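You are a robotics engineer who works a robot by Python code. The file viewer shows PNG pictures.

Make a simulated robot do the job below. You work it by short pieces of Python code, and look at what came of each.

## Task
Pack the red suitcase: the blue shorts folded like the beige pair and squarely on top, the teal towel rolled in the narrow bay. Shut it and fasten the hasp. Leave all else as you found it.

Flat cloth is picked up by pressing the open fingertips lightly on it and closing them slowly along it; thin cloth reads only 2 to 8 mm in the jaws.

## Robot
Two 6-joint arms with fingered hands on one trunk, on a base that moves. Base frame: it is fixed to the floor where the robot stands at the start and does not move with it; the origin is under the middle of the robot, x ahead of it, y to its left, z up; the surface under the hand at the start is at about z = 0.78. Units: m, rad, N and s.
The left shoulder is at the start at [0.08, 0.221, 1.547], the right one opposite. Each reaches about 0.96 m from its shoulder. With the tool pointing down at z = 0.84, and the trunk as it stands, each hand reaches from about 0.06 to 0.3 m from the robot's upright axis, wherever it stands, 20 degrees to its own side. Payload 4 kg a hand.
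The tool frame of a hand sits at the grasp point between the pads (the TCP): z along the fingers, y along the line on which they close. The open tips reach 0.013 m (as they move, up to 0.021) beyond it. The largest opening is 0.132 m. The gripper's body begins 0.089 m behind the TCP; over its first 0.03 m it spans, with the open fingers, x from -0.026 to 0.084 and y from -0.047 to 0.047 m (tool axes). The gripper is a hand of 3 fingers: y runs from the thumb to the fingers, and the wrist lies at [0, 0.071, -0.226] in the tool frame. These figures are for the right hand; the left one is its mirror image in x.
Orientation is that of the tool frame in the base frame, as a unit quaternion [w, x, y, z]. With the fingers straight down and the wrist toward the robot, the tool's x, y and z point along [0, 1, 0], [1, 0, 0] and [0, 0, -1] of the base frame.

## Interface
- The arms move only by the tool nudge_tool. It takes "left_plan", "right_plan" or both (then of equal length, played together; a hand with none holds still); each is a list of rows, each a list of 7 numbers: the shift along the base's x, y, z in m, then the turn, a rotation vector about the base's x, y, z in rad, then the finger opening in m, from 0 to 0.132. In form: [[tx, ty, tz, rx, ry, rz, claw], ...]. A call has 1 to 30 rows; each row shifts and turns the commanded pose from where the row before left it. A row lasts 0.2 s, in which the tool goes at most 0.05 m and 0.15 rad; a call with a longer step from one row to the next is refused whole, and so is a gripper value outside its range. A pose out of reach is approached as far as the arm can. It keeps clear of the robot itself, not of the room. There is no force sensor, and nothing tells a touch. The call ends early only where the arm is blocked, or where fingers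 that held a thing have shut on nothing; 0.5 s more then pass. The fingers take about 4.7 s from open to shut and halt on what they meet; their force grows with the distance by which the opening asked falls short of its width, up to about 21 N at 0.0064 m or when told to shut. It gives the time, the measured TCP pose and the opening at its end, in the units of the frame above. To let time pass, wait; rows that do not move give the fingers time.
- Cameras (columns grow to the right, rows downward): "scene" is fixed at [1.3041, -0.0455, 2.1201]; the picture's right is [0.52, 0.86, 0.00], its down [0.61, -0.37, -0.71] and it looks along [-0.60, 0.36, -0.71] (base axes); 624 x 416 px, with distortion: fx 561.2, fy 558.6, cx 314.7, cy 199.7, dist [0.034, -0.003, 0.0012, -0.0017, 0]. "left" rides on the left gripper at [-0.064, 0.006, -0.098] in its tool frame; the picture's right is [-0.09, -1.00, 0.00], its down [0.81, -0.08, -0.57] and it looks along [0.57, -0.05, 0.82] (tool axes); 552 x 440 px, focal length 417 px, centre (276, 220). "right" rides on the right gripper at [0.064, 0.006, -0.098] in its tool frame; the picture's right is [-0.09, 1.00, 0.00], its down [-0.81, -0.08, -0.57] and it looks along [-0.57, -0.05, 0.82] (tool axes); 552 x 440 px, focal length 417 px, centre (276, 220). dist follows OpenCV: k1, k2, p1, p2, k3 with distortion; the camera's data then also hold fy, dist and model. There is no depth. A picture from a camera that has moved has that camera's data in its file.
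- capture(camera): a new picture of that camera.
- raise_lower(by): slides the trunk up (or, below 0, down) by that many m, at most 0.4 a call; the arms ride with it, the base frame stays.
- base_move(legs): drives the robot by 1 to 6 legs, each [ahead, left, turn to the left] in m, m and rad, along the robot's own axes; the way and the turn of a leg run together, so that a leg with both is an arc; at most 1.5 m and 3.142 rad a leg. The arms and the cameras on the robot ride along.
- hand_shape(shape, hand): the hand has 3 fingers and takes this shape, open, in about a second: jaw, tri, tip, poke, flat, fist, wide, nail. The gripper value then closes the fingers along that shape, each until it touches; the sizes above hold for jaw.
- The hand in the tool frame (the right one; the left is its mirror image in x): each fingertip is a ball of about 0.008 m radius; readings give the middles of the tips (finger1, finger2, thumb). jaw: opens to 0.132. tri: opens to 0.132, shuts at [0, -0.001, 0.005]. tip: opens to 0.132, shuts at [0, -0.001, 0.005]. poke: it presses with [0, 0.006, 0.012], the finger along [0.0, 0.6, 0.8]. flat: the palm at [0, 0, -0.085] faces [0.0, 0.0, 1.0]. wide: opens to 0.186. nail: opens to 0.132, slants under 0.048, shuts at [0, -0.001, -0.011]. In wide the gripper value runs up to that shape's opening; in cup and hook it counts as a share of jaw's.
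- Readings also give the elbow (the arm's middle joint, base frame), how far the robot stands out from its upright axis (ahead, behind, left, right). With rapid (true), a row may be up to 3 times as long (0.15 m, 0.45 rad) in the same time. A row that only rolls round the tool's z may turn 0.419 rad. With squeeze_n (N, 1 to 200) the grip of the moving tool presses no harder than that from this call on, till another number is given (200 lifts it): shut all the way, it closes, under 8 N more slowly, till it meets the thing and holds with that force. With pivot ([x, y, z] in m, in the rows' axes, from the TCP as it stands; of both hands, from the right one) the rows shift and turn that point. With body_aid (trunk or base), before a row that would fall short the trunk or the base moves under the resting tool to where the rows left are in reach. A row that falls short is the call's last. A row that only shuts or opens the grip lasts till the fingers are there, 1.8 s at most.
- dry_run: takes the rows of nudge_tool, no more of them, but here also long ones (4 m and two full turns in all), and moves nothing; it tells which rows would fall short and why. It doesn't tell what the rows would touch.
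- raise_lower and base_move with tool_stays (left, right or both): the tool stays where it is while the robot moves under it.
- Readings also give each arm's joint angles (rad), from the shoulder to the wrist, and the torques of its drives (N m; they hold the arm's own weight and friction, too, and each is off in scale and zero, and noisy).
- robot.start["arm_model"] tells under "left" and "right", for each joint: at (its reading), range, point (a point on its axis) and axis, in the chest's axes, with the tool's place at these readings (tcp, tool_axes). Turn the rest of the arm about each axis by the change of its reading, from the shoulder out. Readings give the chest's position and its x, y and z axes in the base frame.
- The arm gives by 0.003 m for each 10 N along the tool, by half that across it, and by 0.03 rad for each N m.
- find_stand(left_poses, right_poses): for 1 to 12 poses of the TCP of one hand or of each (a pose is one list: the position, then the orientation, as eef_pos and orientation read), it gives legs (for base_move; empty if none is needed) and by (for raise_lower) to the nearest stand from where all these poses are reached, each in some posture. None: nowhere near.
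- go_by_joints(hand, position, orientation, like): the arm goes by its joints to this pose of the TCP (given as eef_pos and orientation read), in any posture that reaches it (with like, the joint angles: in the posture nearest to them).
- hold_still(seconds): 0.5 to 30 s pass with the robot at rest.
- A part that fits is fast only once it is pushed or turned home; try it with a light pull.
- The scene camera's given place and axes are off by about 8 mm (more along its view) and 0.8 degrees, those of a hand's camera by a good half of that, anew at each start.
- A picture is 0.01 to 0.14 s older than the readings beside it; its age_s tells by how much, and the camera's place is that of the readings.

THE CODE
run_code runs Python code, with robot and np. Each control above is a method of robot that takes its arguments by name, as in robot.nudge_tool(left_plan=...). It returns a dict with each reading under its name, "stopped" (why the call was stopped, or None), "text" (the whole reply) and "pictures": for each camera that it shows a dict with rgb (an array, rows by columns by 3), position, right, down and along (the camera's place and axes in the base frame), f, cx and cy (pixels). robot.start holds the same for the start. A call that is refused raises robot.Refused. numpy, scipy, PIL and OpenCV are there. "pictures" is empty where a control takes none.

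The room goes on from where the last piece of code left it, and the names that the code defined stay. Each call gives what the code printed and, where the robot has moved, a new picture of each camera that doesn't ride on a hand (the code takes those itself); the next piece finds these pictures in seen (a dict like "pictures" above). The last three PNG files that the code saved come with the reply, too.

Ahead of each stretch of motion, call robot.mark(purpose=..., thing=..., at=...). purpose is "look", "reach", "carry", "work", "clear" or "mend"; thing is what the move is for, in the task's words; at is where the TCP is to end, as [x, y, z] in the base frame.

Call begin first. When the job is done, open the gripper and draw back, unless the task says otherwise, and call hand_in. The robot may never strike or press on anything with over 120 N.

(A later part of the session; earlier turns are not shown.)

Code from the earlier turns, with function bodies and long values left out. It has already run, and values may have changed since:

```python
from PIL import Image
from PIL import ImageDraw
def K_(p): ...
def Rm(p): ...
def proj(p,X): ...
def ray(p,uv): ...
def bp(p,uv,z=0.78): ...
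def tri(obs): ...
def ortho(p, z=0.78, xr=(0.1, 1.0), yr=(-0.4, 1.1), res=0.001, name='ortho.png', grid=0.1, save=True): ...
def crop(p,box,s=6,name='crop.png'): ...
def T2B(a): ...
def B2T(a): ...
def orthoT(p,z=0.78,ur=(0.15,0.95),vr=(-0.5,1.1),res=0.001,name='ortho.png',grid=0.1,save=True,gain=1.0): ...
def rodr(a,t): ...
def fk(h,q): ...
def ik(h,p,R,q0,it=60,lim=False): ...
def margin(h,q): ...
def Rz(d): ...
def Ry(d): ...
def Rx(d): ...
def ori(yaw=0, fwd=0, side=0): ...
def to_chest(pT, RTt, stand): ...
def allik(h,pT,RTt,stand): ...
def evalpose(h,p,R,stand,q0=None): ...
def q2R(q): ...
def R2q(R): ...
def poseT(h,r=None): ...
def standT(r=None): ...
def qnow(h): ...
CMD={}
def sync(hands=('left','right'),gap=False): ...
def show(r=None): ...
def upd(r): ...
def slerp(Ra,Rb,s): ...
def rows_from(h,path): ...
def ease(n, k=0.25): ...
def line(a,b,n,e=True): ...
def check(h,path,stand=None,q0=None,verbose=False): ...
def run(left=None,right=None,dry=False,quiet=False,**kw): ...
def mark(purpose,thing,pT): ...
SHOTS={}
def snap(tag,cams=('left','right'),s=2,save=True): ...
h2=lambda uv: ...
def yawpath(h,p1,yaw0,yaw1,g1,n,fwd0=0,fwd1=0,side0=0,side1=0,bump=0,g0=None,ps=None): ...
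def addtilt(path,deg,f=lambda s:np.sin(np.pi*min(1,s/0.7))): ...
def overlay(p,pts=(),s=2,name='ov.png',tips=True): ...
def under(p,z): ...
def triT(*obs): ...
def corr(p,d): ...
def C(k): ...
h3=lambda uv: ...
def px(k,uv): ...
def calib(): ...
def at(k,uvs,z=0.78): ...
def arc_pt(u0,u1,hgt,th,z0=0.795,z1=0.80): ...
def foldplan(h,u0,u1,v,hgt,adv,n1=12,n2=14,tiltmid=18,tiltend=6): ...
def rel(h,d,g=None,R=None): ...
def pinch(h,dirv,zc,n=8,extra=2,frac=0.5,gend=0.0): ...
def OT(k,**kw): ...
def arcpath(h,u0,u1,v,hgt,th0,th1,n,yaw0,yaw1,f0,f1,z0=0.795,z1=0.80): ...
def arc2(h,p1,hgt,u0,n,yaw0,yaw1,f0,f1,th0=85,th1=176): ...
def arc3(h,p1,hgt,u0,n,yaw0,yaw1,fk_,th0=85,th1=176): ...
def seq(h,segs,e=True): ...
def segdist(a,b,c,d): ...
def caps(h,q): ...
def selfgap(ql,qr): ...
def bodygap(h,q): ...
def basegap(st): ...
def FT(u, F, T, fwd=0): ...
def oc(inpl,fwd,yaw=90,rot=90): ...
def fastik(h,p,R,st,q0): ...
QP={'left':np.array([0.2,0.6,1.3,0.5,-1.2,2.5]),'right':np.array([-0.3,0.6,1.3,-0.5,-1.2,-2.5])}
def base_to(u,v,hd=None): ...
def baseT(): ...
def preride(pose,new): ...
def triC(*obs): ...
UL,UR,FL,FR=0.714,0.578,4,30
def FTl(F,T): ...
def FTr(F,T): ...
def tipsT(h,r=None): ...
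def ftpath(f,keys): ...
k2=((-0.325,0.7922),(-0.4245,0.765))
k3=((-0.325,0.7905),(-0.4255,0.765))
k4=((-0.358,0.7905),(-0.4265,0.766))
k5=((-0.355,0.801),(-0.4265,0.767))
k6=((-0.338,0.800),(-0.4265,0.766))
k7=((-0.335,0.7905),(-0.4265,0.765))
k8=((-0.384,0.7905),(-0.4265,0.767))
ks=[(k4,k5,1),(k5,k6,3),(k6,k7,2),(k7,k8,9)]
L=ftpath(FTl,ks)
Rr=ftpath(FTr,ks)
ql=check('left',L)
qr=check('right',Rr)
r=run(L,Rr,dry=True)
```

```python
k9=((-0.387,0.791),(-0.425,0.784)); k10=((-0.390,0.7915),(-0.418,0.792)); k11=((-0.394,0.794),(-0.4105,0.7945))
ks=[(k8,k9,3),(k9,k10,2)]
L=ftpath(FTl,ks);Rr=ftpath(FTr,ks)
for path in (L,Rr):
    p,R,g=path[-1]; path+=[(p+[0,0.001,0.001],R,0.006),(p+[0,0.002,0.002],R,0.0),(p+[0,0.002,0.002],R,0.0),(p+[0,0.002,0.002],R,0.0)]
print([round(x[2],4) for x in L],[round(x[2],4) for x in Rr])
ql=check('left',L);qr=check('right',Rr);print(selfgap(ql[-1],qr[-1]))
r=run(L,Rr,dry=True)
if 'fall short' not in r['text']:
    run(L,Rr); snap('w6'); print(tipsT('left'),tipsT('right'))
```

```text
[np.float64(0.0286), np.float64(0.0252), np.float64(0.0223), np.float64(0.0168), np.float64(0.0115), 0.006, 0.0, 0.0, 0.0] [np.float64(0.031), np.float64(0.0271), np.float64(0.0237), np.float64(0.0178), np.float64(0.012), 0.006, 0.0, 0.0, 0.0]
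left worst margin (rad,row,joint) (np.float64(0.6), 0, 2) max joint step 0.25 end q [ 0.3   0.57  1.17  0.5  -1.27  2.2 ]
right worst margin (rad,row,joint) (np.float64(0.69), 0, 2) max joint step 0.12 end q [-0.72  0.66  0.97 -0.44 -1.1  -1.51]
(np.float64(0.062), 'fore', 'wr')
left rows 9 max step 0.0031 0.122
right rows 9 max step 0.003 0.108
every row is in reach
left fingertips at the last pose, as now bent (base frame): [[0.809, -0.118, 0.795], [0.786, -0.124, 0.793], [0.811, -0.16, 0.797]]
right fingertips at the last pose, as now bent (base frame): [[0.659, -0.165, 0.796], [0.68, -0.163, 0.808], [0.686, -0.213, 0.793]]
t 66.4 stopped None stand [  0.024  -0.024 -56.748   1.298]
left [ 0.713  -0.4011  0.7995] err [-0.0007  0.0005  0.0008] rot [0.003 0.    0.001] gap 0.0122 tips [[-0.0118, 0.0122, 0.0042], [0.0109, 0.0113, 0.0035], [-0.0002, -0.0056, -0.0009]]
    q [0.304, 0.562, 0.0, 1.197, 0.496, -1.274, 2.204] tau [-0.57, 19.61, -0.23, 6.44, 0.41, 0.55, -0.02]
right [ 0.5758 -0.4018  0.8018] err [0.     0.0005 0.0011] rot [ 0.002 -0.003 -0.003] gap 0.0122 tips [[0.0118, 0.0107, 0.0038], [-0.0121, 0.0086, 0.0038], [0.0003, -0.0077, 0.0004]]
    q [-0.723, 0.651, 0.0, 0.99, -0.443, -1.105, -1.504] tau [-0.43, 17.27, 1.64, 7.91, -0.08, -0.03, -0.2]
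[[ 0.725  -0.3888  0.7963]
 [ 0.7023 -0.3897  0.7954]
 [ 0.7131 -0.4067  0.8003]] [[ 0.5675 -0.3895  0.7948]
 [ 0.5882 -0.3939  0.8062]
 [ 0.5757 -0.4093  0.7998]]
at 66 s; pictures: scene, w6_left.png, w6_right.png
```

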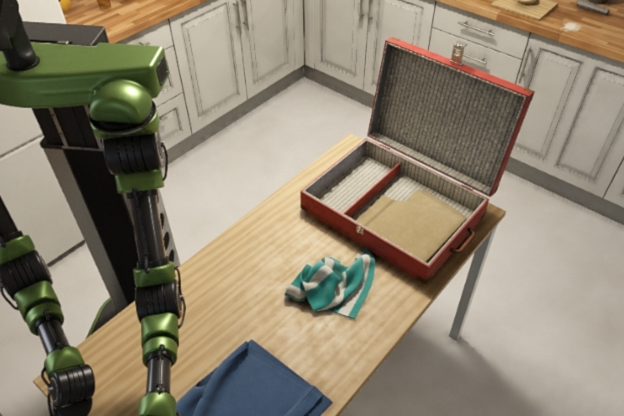

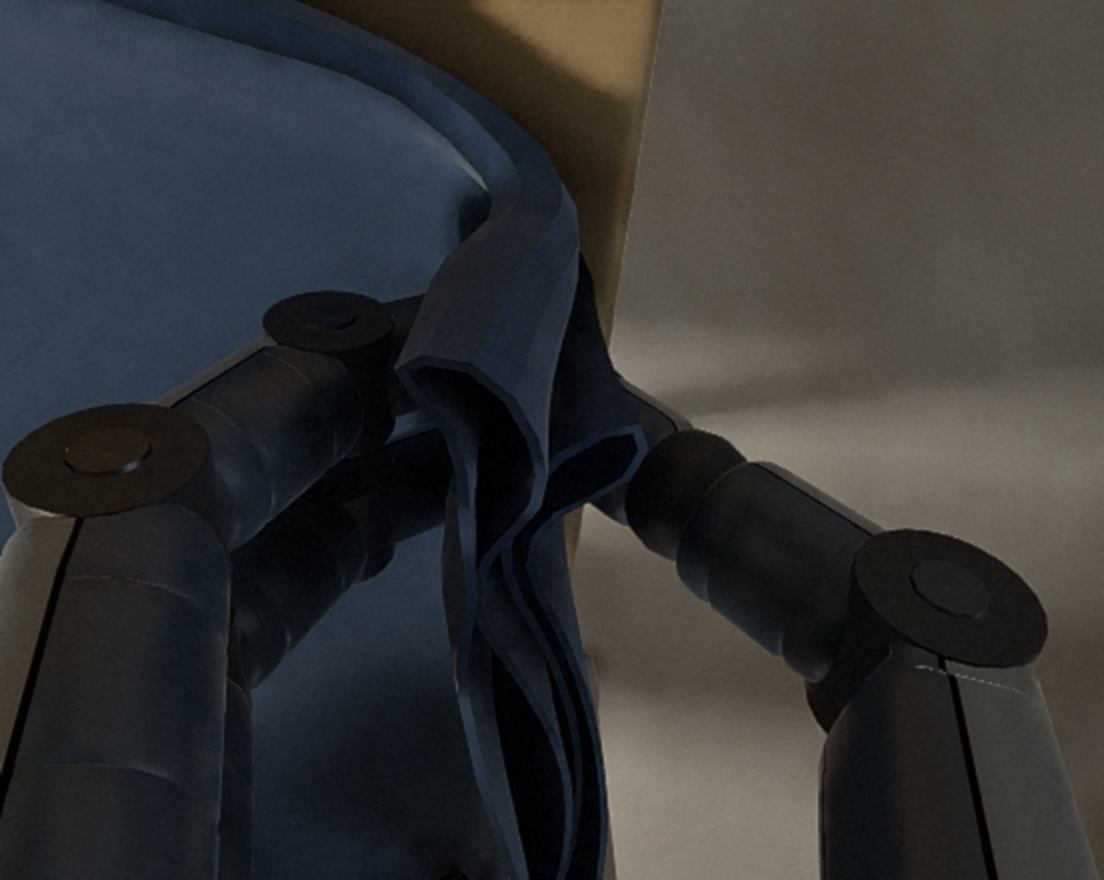

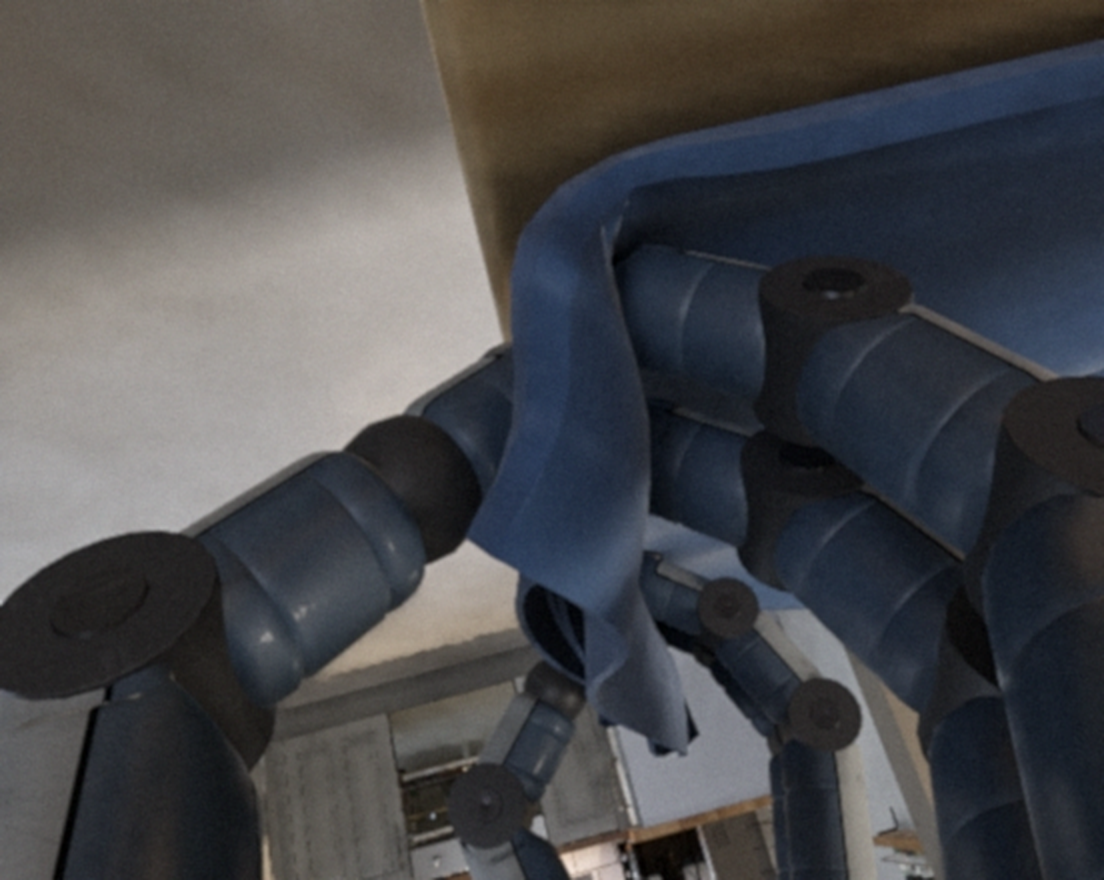

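```python
acc=np.mean([robot.capture(camera='scene')['pictures']['scene']['rgb'].astype(float) for i in range(8)],axis=0)
SHOTS['avs']=dict(SHOTS['s0s']); SHOTS['avs']['rgb']=acc.astype(np.uint8)
def wire(k,lines,box,s=6,name='wire.png',gain=1.0):
    p=C(k); a=np.clip(p['rgb'].astype(float)*gain,0,255).astype(np.uint8); im=Image.fromarray(a).crop(box); im=im.resize((im.width*s,im.height*s),Image.BICUBIC); d=ImageDraw.Draw(im)
    for ln in lines:
        ln=np.array(ln,float); pts=np.vstack([np.linspace(ln[i],ln[i+1],8) for i in range(len(ln)-1)])
        uv=(proj(p,T2B(pts))-np.array(box[:2])+.5)*s-.5
        ok=uv[:,0]>-3000
        if ok.sum()>1: d.line([tuple(x) for x in uv[ok]],fill=(0,255,255),width=1)
    im.save(name)
def rect(u0,u1,v0,v1,z): return [(u0,v0,z),(u1,v0,z),(u1,v1,z),(u0,v1,z),(u0,v0,z)]
for z in [0.86,0.865,0.87]:
    print(z,at('avs',[(903,573),(1287,797),(1467,600),(1098,412)],z).tolist())
print('bottom',at('avs',[(903,625),(1285,843)],0.78).tolist())
print('floor',at('avs',[(1100,472),(1200,530),(1255,570),(1400,655),(1157,586)],0.79).tolist())
print('divider',at('avs',[(1198,490),(1035,640)],0.84).tolist())
wire('avs',[rect(0.352,0.836,0.495,0.848,0.865),rect(0.352,0.836,0.495,0.848,0.78)],(290,120,510,295),7,gain=1.4)
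```

```text
0.86 [[0.3511, 0.4953, 0.86], [0.8339, 0.4945, 0.86], [0.8411, 0.8439, 0.86], [0.351, 0.8541, 0.86]]
0.865 [[0.3545, 0.4914, 0.865], [0.8355, 0.4907, 0.865], [0.8426, 0.8387, 0.865], [0.3544, 0.8488, 0.865]]
0.87 [[0.3579, 0.4876, 0.87], [0.837, 0.4869, 0.87], [0.8441, 0.8335, 0.87], [0.3579, 0.8436, 0.87]]
bottom [[0.3506, 0.4929, 0.78], [0.8382, 0.5047, 0.78]]
floor [[0.3732, 0.8346, 0.79], [0.525, 0.8243, 0.79], [0.6111, 0.8076, 0.79], [0.8039, 0.7938, 0.79], [0.5395, 0.7151, 0.79]]
divider [[0.5113, 0.8317, 0.84], [0.5117, 0.5217, 0.84]]
at 66 s; pictures: wire.png
```

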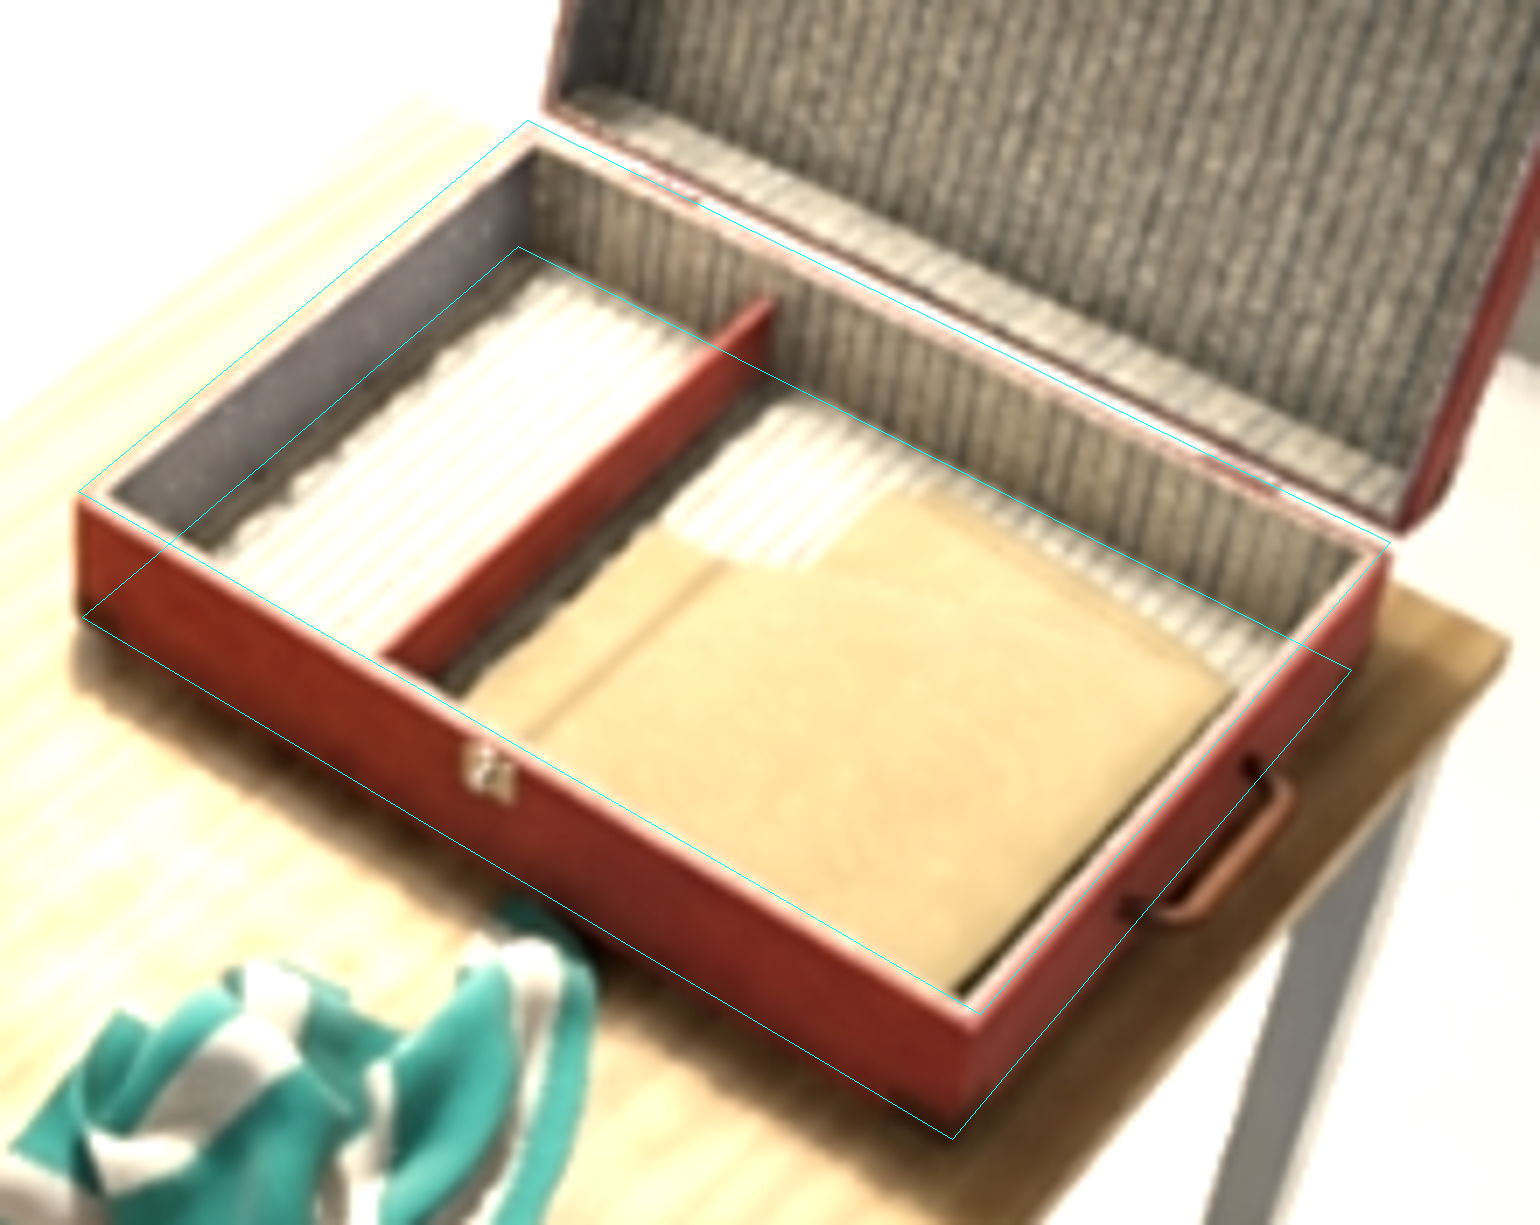

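```python
NEW=(0.025,0.2,15)
for zc,z in [(1.58,1.33),(1.5,1.25)]:
  for u in [0.5,0.56,0.62]:
    for f in [20,30,40,50]:
        st=(NEW[0]+0.005,NEW[1],NEW[2],zc)
        ql=fastik('left',[u,0.672,z],oc(FL,f),st,QP['left']);qr=fastik('right',[u,0.535,z+0.002],oc(FR,f),st,QP['right'])
        print(zc,u,f,ql.round(2),margin('left',ql).min().round(2),qr.round(2),margin('right',qr).min().round(2),selfgap(ql,qr)[0])
```

```text
1.58 0.5 20 [ 0.36  0.38  2.22  0.48 -1.62  2.79] 0.21 [-0.85  0.48  1.92 -0.62 -1.39 -2.16] 0.61 0.084
1.58 0.5 30 [ 0.41  0.27  2.28  0.58 -1.43  2.75] 0.26 [-0.9   0.42  1.94 -0.77 -1.25 -2.14] 0.62 0.084
1.58 0.5 40 [ 0.46  0.16  2.31  0.71 -1.22  2.67] 0.26 [-0.94  0.35  1.94 -0.94 -1.1  -2.09] 0.62 0.084
1.58 0.5 50 [ 0.5   0.05  2.31  0.88 -1.01  2.52] 0.26 [-0.97  0.29  1.92 -1.13 -0.96 -2.  ] 0.65 0.084
1.58 0.56 20 [ 0.28  0.47  2.05  0.41 -1.53  2.79] 0.21 [-0.74  0.54  1.81 -0.54 -1.31 -2.2 ] 0.7 0.084
1.58 0.56 30 [ 0.32  0.37  2.12  0.51 -1.35  2.76] 0.24 [-0.78  0.47  1.84 -0.68 -1.16 -2.18] 0.72 0.084
1.58 0.56 40 [ 0.36  0.26  2.16  0.62 -1.14  2.69] 0.31 [-0.82  0.41  1.85 -0.84 -1.01 -2.13] 0.71 0.084
1.58 0.56 50 [ 0.39  0.16  2.17  0.78 -0.93  2.56] 0.4 [-0.85  0.35  1.84 -1.05 -0.86 -2.02] 0.73 0.084
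1.58 0.62 20 [ 0.22  0.57  1.86  0.36 -1.43  2.8 ] 0.21 [-0.64  0.62  1.68 -0.46 -1.22 -2.23] 0.77 0.084
1.58 0.62 30 [ 0.25  0.47  1.94  0.45 -1.26  2.77] 0.24 [-0.68  0.54  1.72 -0.6  -1.08 -2.21] 0.79 0.084
1.58 0.62 40 [ 0.28  0.37  1.99  0.55 -1.06  2.7 ] 0.3 [-0.72  0.48  1.74 -0.76 -0.92 -2.16] 0.83 0.084
1.58 0.62 50 [ 0.3   0.27  2.01  0.71 -0.85  2.58] 0.42 [-0.74  0.41  1.73 -0.97 -0.77 -2.04] 0.84 0.084
1.5 0.5 20 [ 0.36  0.38  2.22  0.48 -1.62  2.79] 0.21 [-0.85  0.48  1.92 -0.62 -1.39 -2.16] 0.61 0.084
1.5 0.5 30 [ 0.41  0.27  2.28  0.58 -1.43  2.75] 0.26 [-0.9   0.42  1.94 -0.77 -1.25 -2.14] 0.62 0.084
1.5 0.5 40 [ 0.46  0.16  2.31  0.71 -1.22  2.67] 0.26 [-0.94  0.35  1.94 -0.94 -1.1  -2.09] 0.62 0.084
1.5 0.5 50 [ 0.5   0.05  2.31  0.88 -1.01  2.52] 0.26 [-0.97  0.29  1.92 -1.13 -0.96 -2.  ] 0.65 0.084
1.5 0.56 20 [ 0.28  0.47  2.05  0.41 -1.53  2.79] 0.21 [-0.74  0.54  1.81 -0.54 -1.31 -2.2 ] 0.7 0.084
1.5 0.56 30 [ 0.32  0.37  2.12  0.51 -1.35  2.76] 0.24 [-0.78  0.47  1.84 -0.68 -1.16 -2.18] 0.72 0.084
1.5 0.56 40 [ 0.36  0.26  2.16  0.62 -1.14  2.69] 0.31 [-0.82  0.41  1.85 -0.84 -1.01 -2.13] 0.71 0.084
1.5 0.56 50 [ 0.39  0.16  2.17  0.78 -0.93  2.56] 0.4 [-0.85  0.35  1.84 -1.05 -0.86 -2.02] 0.73 0.084
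1.5 0.62 20 [ 0.22  0.57  1.86  0.36 -1.43  2.8 ] 0.21 [-0.64  0.62  1.68 -0.46 -1.22 -2.23] 0.77 0.084
1.5 0.62 30 [ 0.25  0.47  1.94  0.45 -1.26  2.77] 0.24 [-0.68  0.54  1.72 -0.6  -1.08 -2.21] 0.79 0.084
1.5 0.62 40 [ 0.28  0.37  1.99  0.55 -1.06  2.7 ] 0.3 [-0.72  0.48  1.74 -0.76 -0.92 -2.16] 0.83 0.084
1.5 0.62 50 [ 0.3   0.27  2.01  0.71 -0.85  2.58] 0.42 [-0.74  0.41  1.73 -0.97 -0.77 -2.04] 0.84 0.084
at 66 s; pictures: none, as the robot has not moved
```

```python
AL=(np.array([0.56,0.672,1.048]),oc(FL,25),0); AR=(np.array([0.56,0.535,1.051]),oc(FR,25),0)
pl_,pr_=preride(AL,NEW),preride(AR,NEW); print(pl_[0],pr_[0])
def pairline(bl,br,n,zf=None):
    # both hands as one rigid pair
    al,ar=CMD['left'],CMD['right']; L=[];Rr=[]
    ca,cb=(al[0]+ar[0])/2,(bl[0]+br[0])/2; da,db=al[0]-ar[0],bl[0]-br[0]
    for s in ease(n):
        c=ca*(1-s)+cb*s
        if zf: c[2]=ca[2]+(cb[2]-ca[2])*zf(s)
        d=da*(1-s)+db*s; d*= (np.linalg.norm(da)*(1-s)+np.linalg.norm(db)*s)/np.linalg.norm(d)
        L.append((c+d/2,slerp(al[1],bl[1],s),bl[2])); Rr.append((c-d/2,slerp(ar[1],br[1],s),br[2]))
    return L,Rr
L,Rr=pairline(pl_,pr_,14,zf=lambda s:1-(1-s)**1.4)
ql=check('left',L);qr=check('right',Rr);print(min(selfgap(a,b) for a,b in zip(ql,qr)))
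r=run(L,Rr,dry=True)
if 'fall short' not in r['text']:
    mark('carry','blue shorts',[0.56,0.672,1.33])
    run(L,Rr)
    r=upd(robot.raise_lower(by=0.282)); 
    for h in CMD: CMD[h]=(CMD[h][0]+[0,0,0.282],CMD[h][1],0)
    show(); snap('c1',('left','right','scene'))
```

```text
[ 0.6382 -0.382   1.048 ] [ 0.508  -0.4247  1.051 ]
left worst margin (rad,row,joint) (np.float64(0.22), 13, 5) max joint step 0.1 end q [ 0.3   0.42  2.08  0.45 -1.44  2.78]
right worst margin (rad,row,joint) (np.float64(0.7), 8, 4) max joint step 0.1 end q [-0.76  0.51  1.83 -0.6  -1.24 -2.2 ]
(np.float64(0.062), 'fore', 'wr')
left rows 14 max step 0.0287 0.048
right rows 14 max step 0.0287 0.061
every row is in reach
left fingertips at the last pose, as now bent (base frame): [[0.732, -0.136, 1.04], [0.713, -0.151, 1.04], [0.731, -0.155, 1.05]]
right fingertips at the last pose, as now bent (base frame): [[0.609, -0.234, 1.038], [0.623, -0.219, 1.051], [0.624, -0.24, 1.054]]
t 69.7 stopped None stand [  0.024  -0.024 -56.748   1.298]
left [ 0.6381 -0.3822  1.0489] err [-0.0001 -0.0002  0.0009] rot [ 0.    -0.001  0.001] gap 0.0116 tips [[-0.012, 0.0109, 0.004], [0.0109, 0.0113, 0.0035], [-0.0002, -0.0056, -0.0009]]
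    q [0.297, 0.415, 0.0, 2.101, 0.454, -1.443, 2.782] tau [-0.4, 15.82, 0.34, 5.83, 0.28, 1.21, 0.02]
right [ 0.5085 -0.4245  1.0517] err [0.0005 0.0001 0.0007] rot [ 0.005 -0.001 -0.001] gap 0.0089 tips [[0.0124, 0.0094, 0.0042], [-0.0122, 0.0088, 0.004], [0.0003, -0.0077, 0.0004]]
    q [-0.763, 0.504, 0.0, 1.845, -0.606, -1.243, -2.192] tau [-0.75, 15.95, 1.78, 8.38, -0.14, 0.85, -0.06]
t 73.8 stopped None stand [  0.026  -0.025 -56.748   1.58 ]
left [ 0.6391 -0.3824  1.3293] err [ 0.0009 -0.0005 -0.0007] rot [ 0.    -0.001  0.001] gap 0.0116 tips [[-0.012, 0.0109, 0.004], [0.0109, 0.0113, 0.0035], [-0.0002, -0.0056, -0.0009]]
    q [0.298, 0.41, 0.0, 2.101, 0.456, -1.44, 2.78] tau [0.19, 16.63, -0.02, 6.19, 0.09, 1.09, -0.04]
right [ 0.5092 -0.4248  1.3326] err [ 0.0012 -0.0001 -0.0004] rot [0.004 0.001 0.001] gap 0.0089 tips [[0.0124, 0.0094, 0.0042], [-0.0122, 0.0088, 0.004], [0.0003, -0.0077, 0.0004]]
    q [-0.764, 0.501, 0.0, 1.845, -0.607, -1.243, -2.192] tau [-1.05, 16.81, 1.75, 8.39, -0.13, 0.61, -0.07]
at 75 s; pictures: scene, c1_left.png, c1_right.png, c1_scene.png
```

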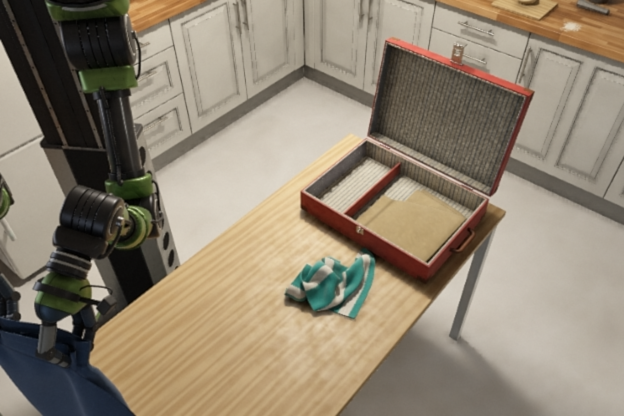

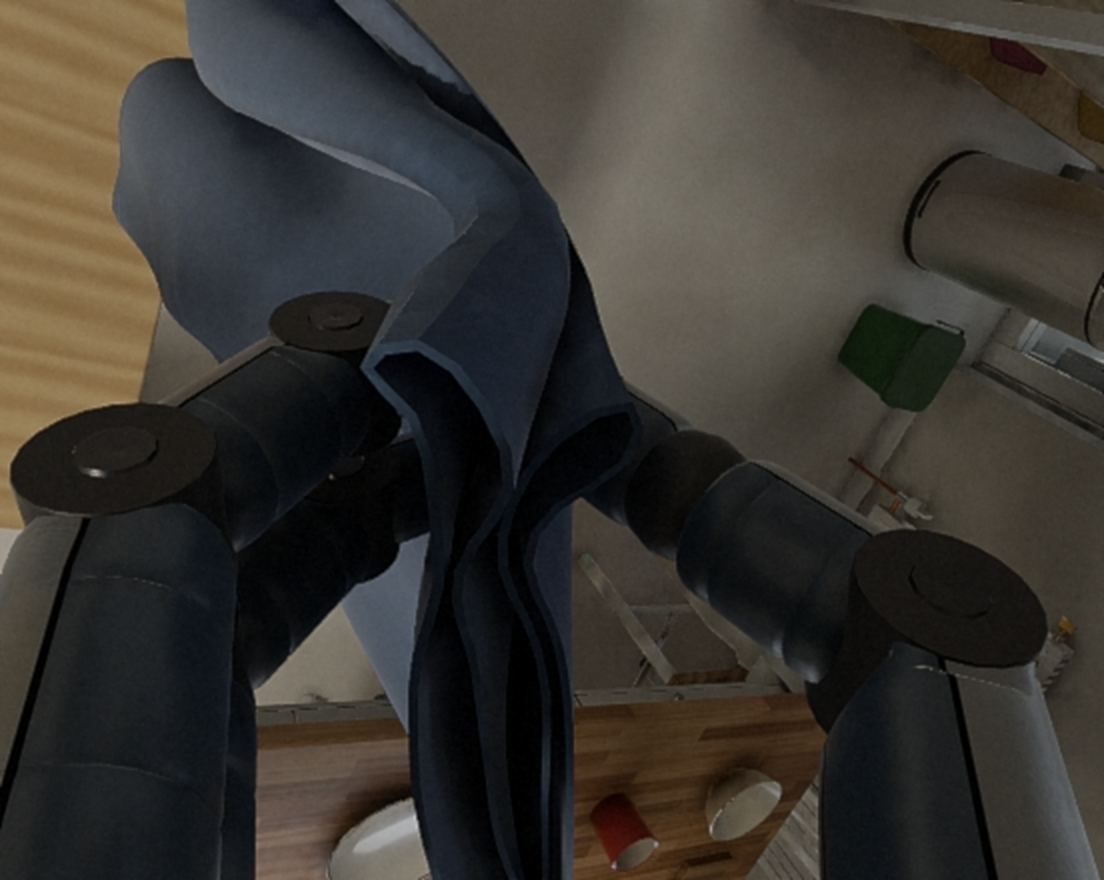

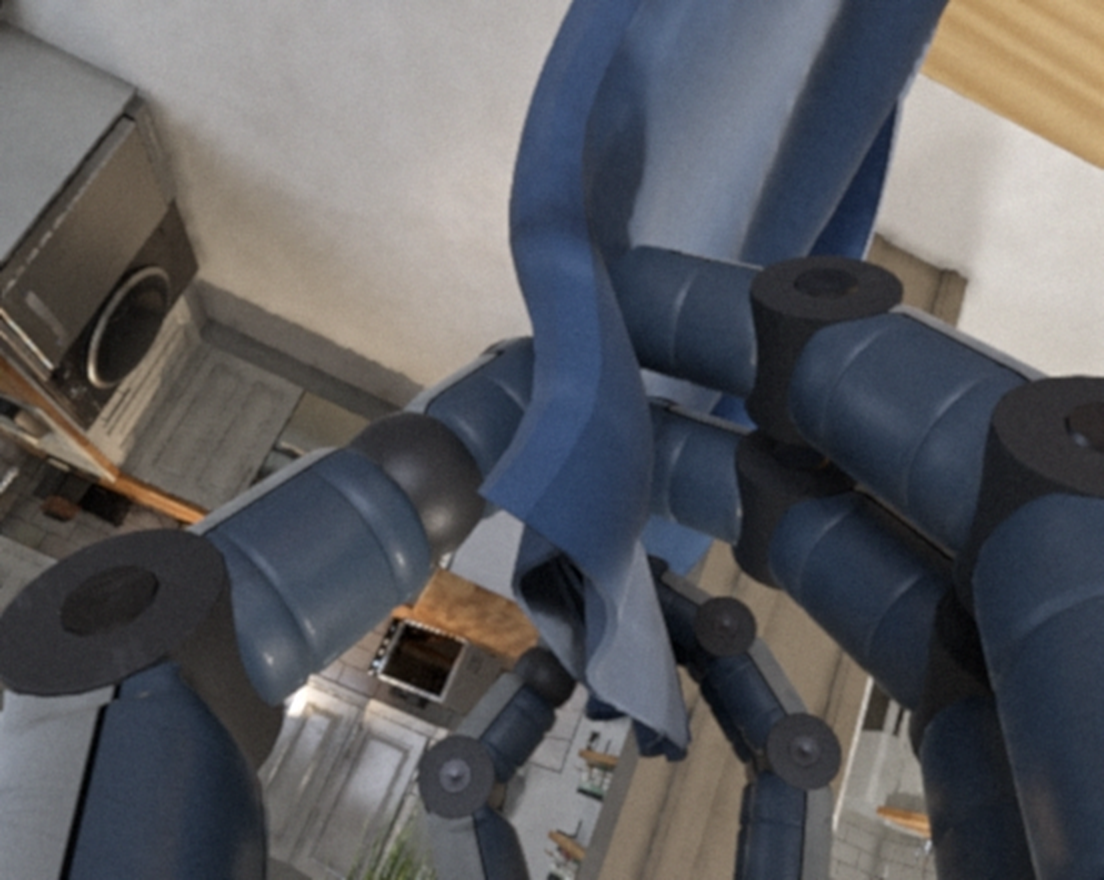

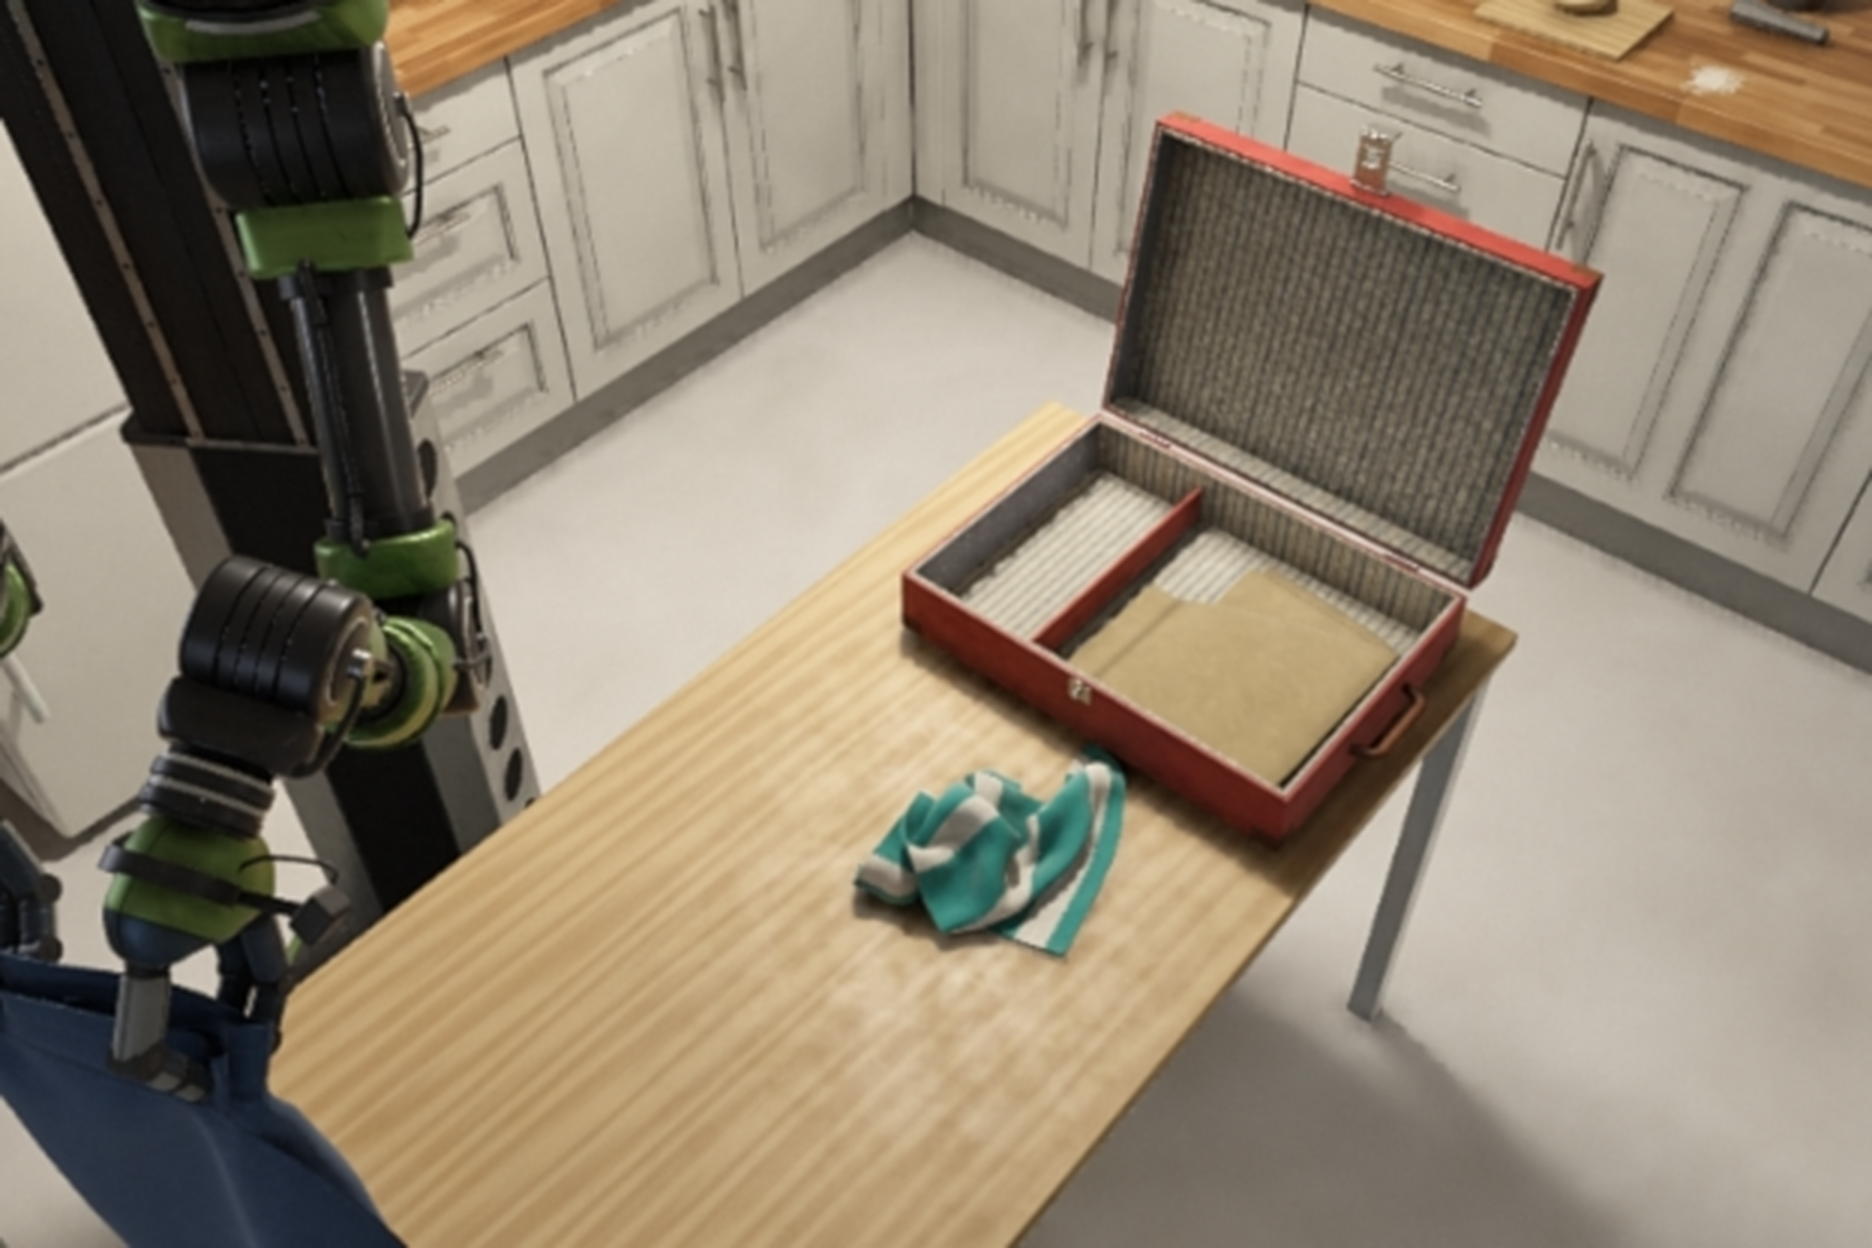

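```python
c=B2T([-0.0843,-0.2524,0])
for z in [0.2,0.25]:
    X=B2T(bp(C('s1s'),[(215/6,240+665/6),(620/6,240+478/6),(635/6,240+290/6),(8/6,240+670/6)],z)); print(z,((X-c)@Rz(19.2).T)[:,:2].round(3).tolist())
leg=base_to(*NEW); print(leg)
l2=[leg[0]/2,leg[1]/2,leg[2]/2]
o=baseT(); d=np.array([NEW[0]-o[0],NEW[1]-o[1],0])/2; t=np.radians(NEW[2]-o[2])/2
legs=[]
for i in range(2):
    dd=Rz(-(o[2]+np.degrees(t)*(i+0.5)))@d*(t/2)/np.sin(t/2); legs.append([float(dd[0]),float(dd[1]),float(t)])
print(legs)
```

```text
0.2 [[-0.108, -0.135], [-0.111, 0.121], [-0.257, 0.174], [-0.172, -0.245]]
0.25 [[-0.069, -0.126], [-0.072, 0.123], [-0.214, 0.174], [-0.132, -0.234]]
[-0.08219395934501283, 0.22108080832289875, 1.2539026041820607]
[[-0.06961490964254334, 0.08797375112341488, 0.6269513020910303], [-0.004763220962791145, 0.1120844692958112, 0.6269513020910303]]
at 75 s; pictures: none, as the robot has not moved
```

```python
NEW2=(0.025,0.2,15)
mark('carry','blue shorts',[0.56,0.672,1.33])
r=upd(robot.base_move(legs=[base_to(*NEW2)])); CMD['left']=(AL[0]+[0,0,0.282],AL[1],0); CMD['right']=(AR[0]+[0,0,0.282],AR[1],0); show(); print(r['text'][-120:]); sync(); snap('c2',('left','right','scene'))
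```

```text
t 78.9 stopped None stand [ 0.025  0.199 14.024  1.58 ]
left [0.5648 0.6601 1.3302] err [ 0.0048 -0.0119  0.0002] rot [ 0.002 -0.001 -0.02 ] gap 0.0112 tips [[-0.012, 0.0109, 0.004], [0.0109, 0.0113, 0.0035], [-0.0002, -0.0056, -0.0009]]
    q [0.297, 0.412, 0.0, 2.101, 0.454, -1.44, 2.78] tau [0.68, 16.19, 0.26, 6.44, 0.09, 1.29, -0.2]
right [0.562  0.5237 1.3333] err [ 0.002  -0.0113  0.0003] rot [ 0.001  0.003 -0.02 ] gap 0.0086 tips [[0.0124, 0.0094, 0.0042], [-0.0122, 0.0088, 0.004], [-0.0003, -0.0072, 0.0014]]
    q [-0.763, 0.503, 0.0, 1.847, -0.606, -1.243, -2.192] tau [-1.32, 16.75, 1.66, 7.64, -0.26, 0.52, -0.01]
ition: [-0.0422, 0.1959, 1.58]
chest axes: [[0.8365, 0.5479, -0.0034], [-0.548, 0.8365, -0.0002], [0.0027, 0.0021, 1.0]]
at 80 s; pictures: scene, c2_left.png, c2_right.png, c2_scene.png
```

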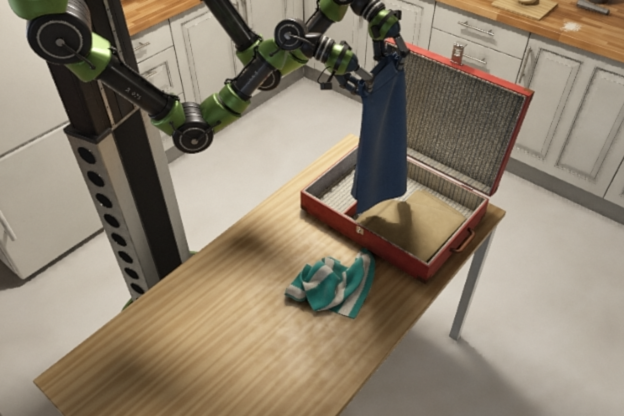

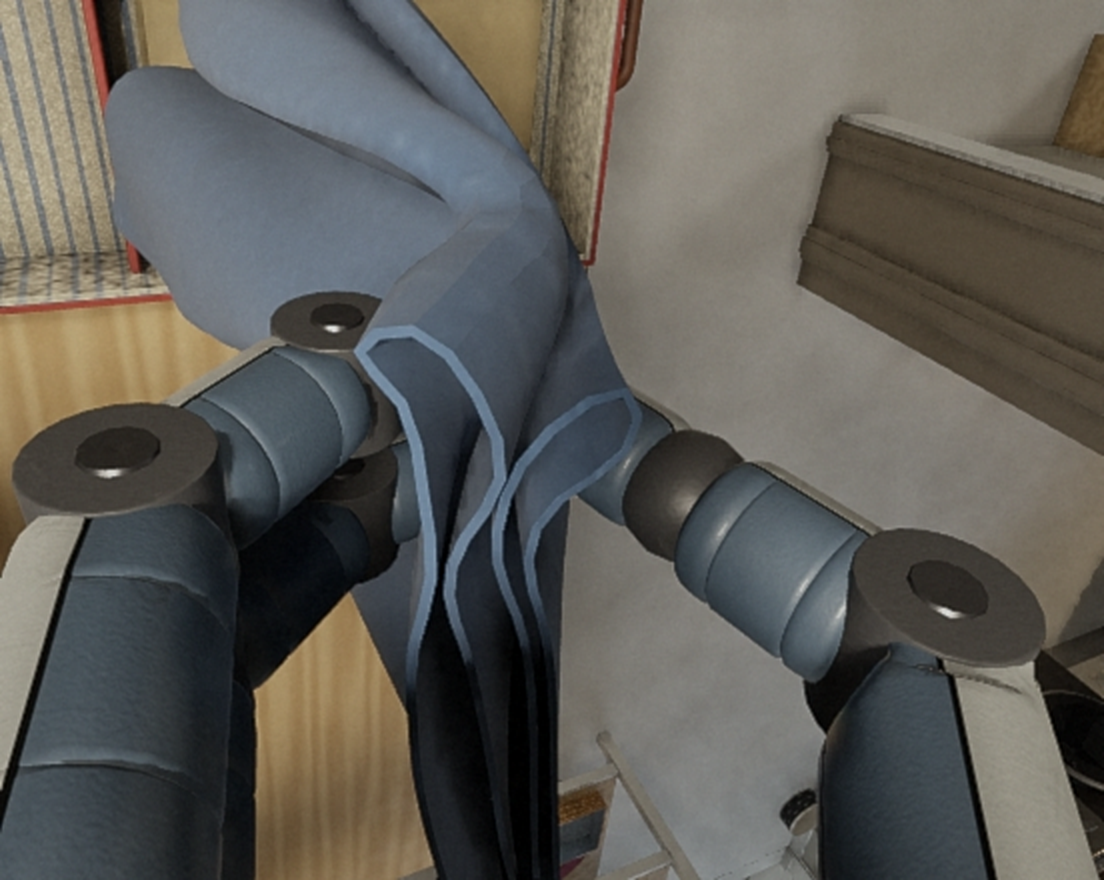

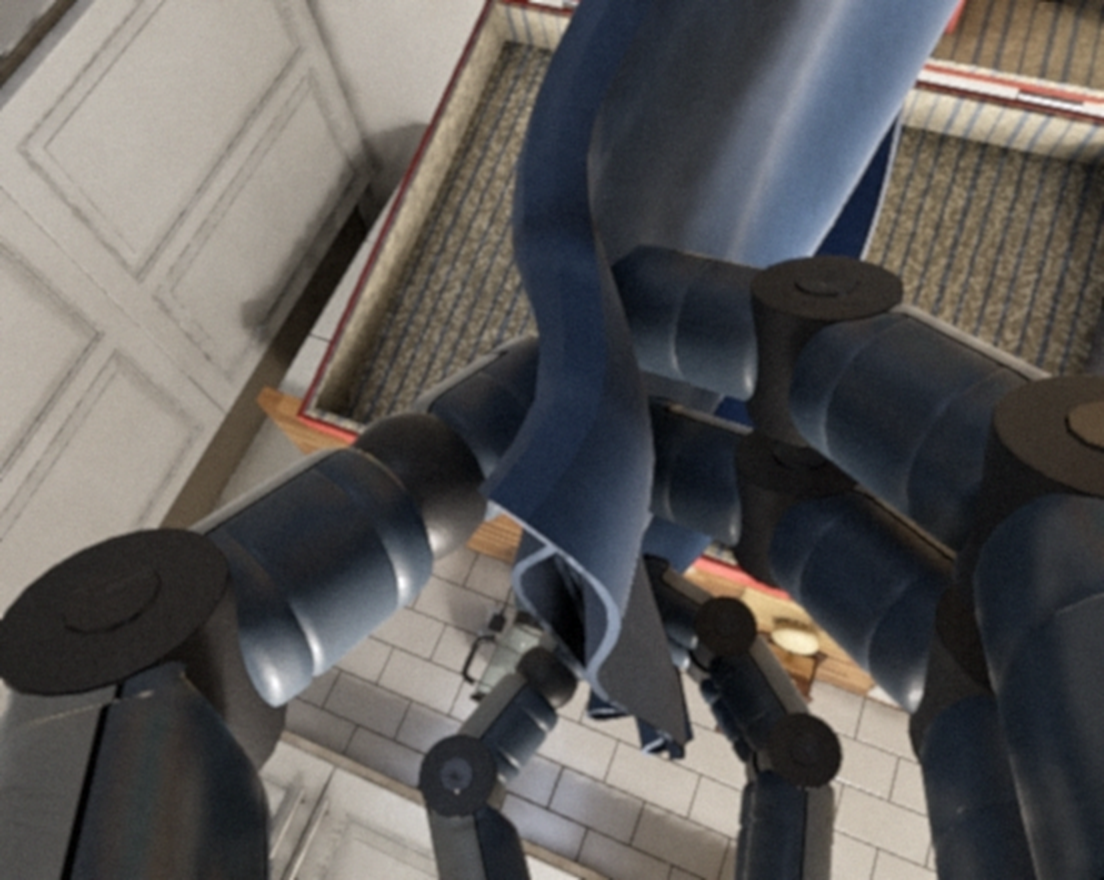

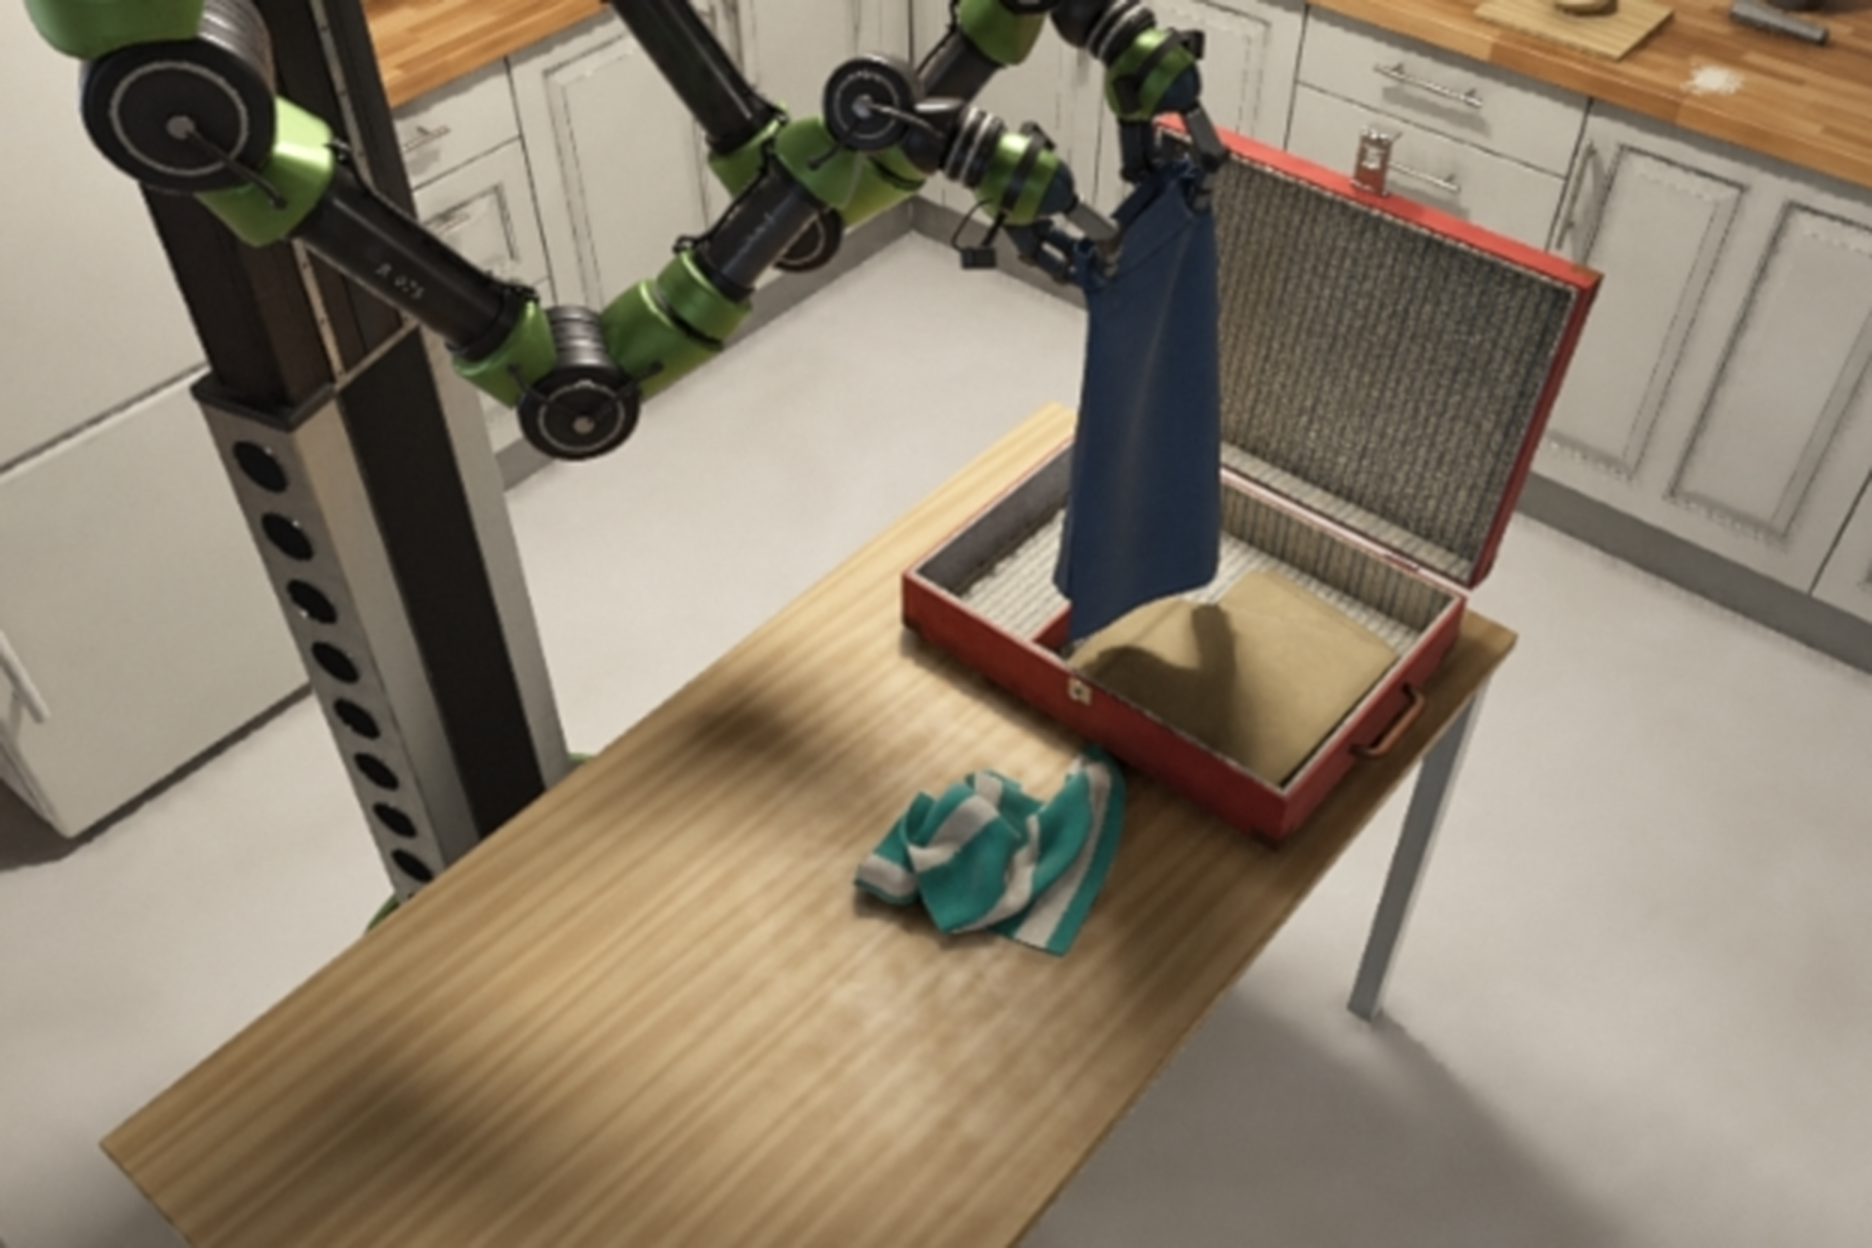

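```python
for z in [0.89,0.91]: print(z,at('c2s',[(1070,641),(1135,608),(1200,587),(1218,572),(1056,585),(1068,600)],z).tolist())
wire('c2s',[],(320,40,460,260),6,gain=1.9)
print('left cam',at('c2l',[(105,120),(115,215),(165,290),(230,345),(185,30)],0.92).tolist())
print('case in left cam',at('c2l',[(0,313),(172,298),(596,265),(618,0)],0.868).tolist(),at('c2l',[(88,0),(135,268)],0.84).tolist())
```

```text
0.89 [[0.5676, 0.5046, 0.89], [0.5914, 0.5851, 0.89], [0.6261, 0.6537, 0.89], [0.6282, 0.6847, 0.89], [0.5077, 0.5605, 0.89], [0.5308, 0.5506, 0.89]]
0.91 [[0.5782, 0.4888, 0.91], [0.6016, 0.5681, 0.91], [0.6357, 0.6355, 0.91], [0.6378, 0.666, 0.91], [0.5192, 0.5438, 0.91], [0.5419, 0.5341, 0.91]]
left cam [[0.5068, 0.6227, 0.92], [0.503, 0.5734, 0.92], [0.5214, 0.5283, 0.92], [0.5528, 0.4892, 0.92], [0.5511, 0.6662, 0.92]]
case in left cam [[0.4301, 0.5023, 0.868], [0.5255, 0.5026, 0.868], [0.8379, 0.5001, 0.868], [0.8321, 0.6883, 0.868]] [[0.5084, 0.6707, 0.84], [0.5069, 0.5143, 0.84]]
at 80 s; pictures: wire.png
```

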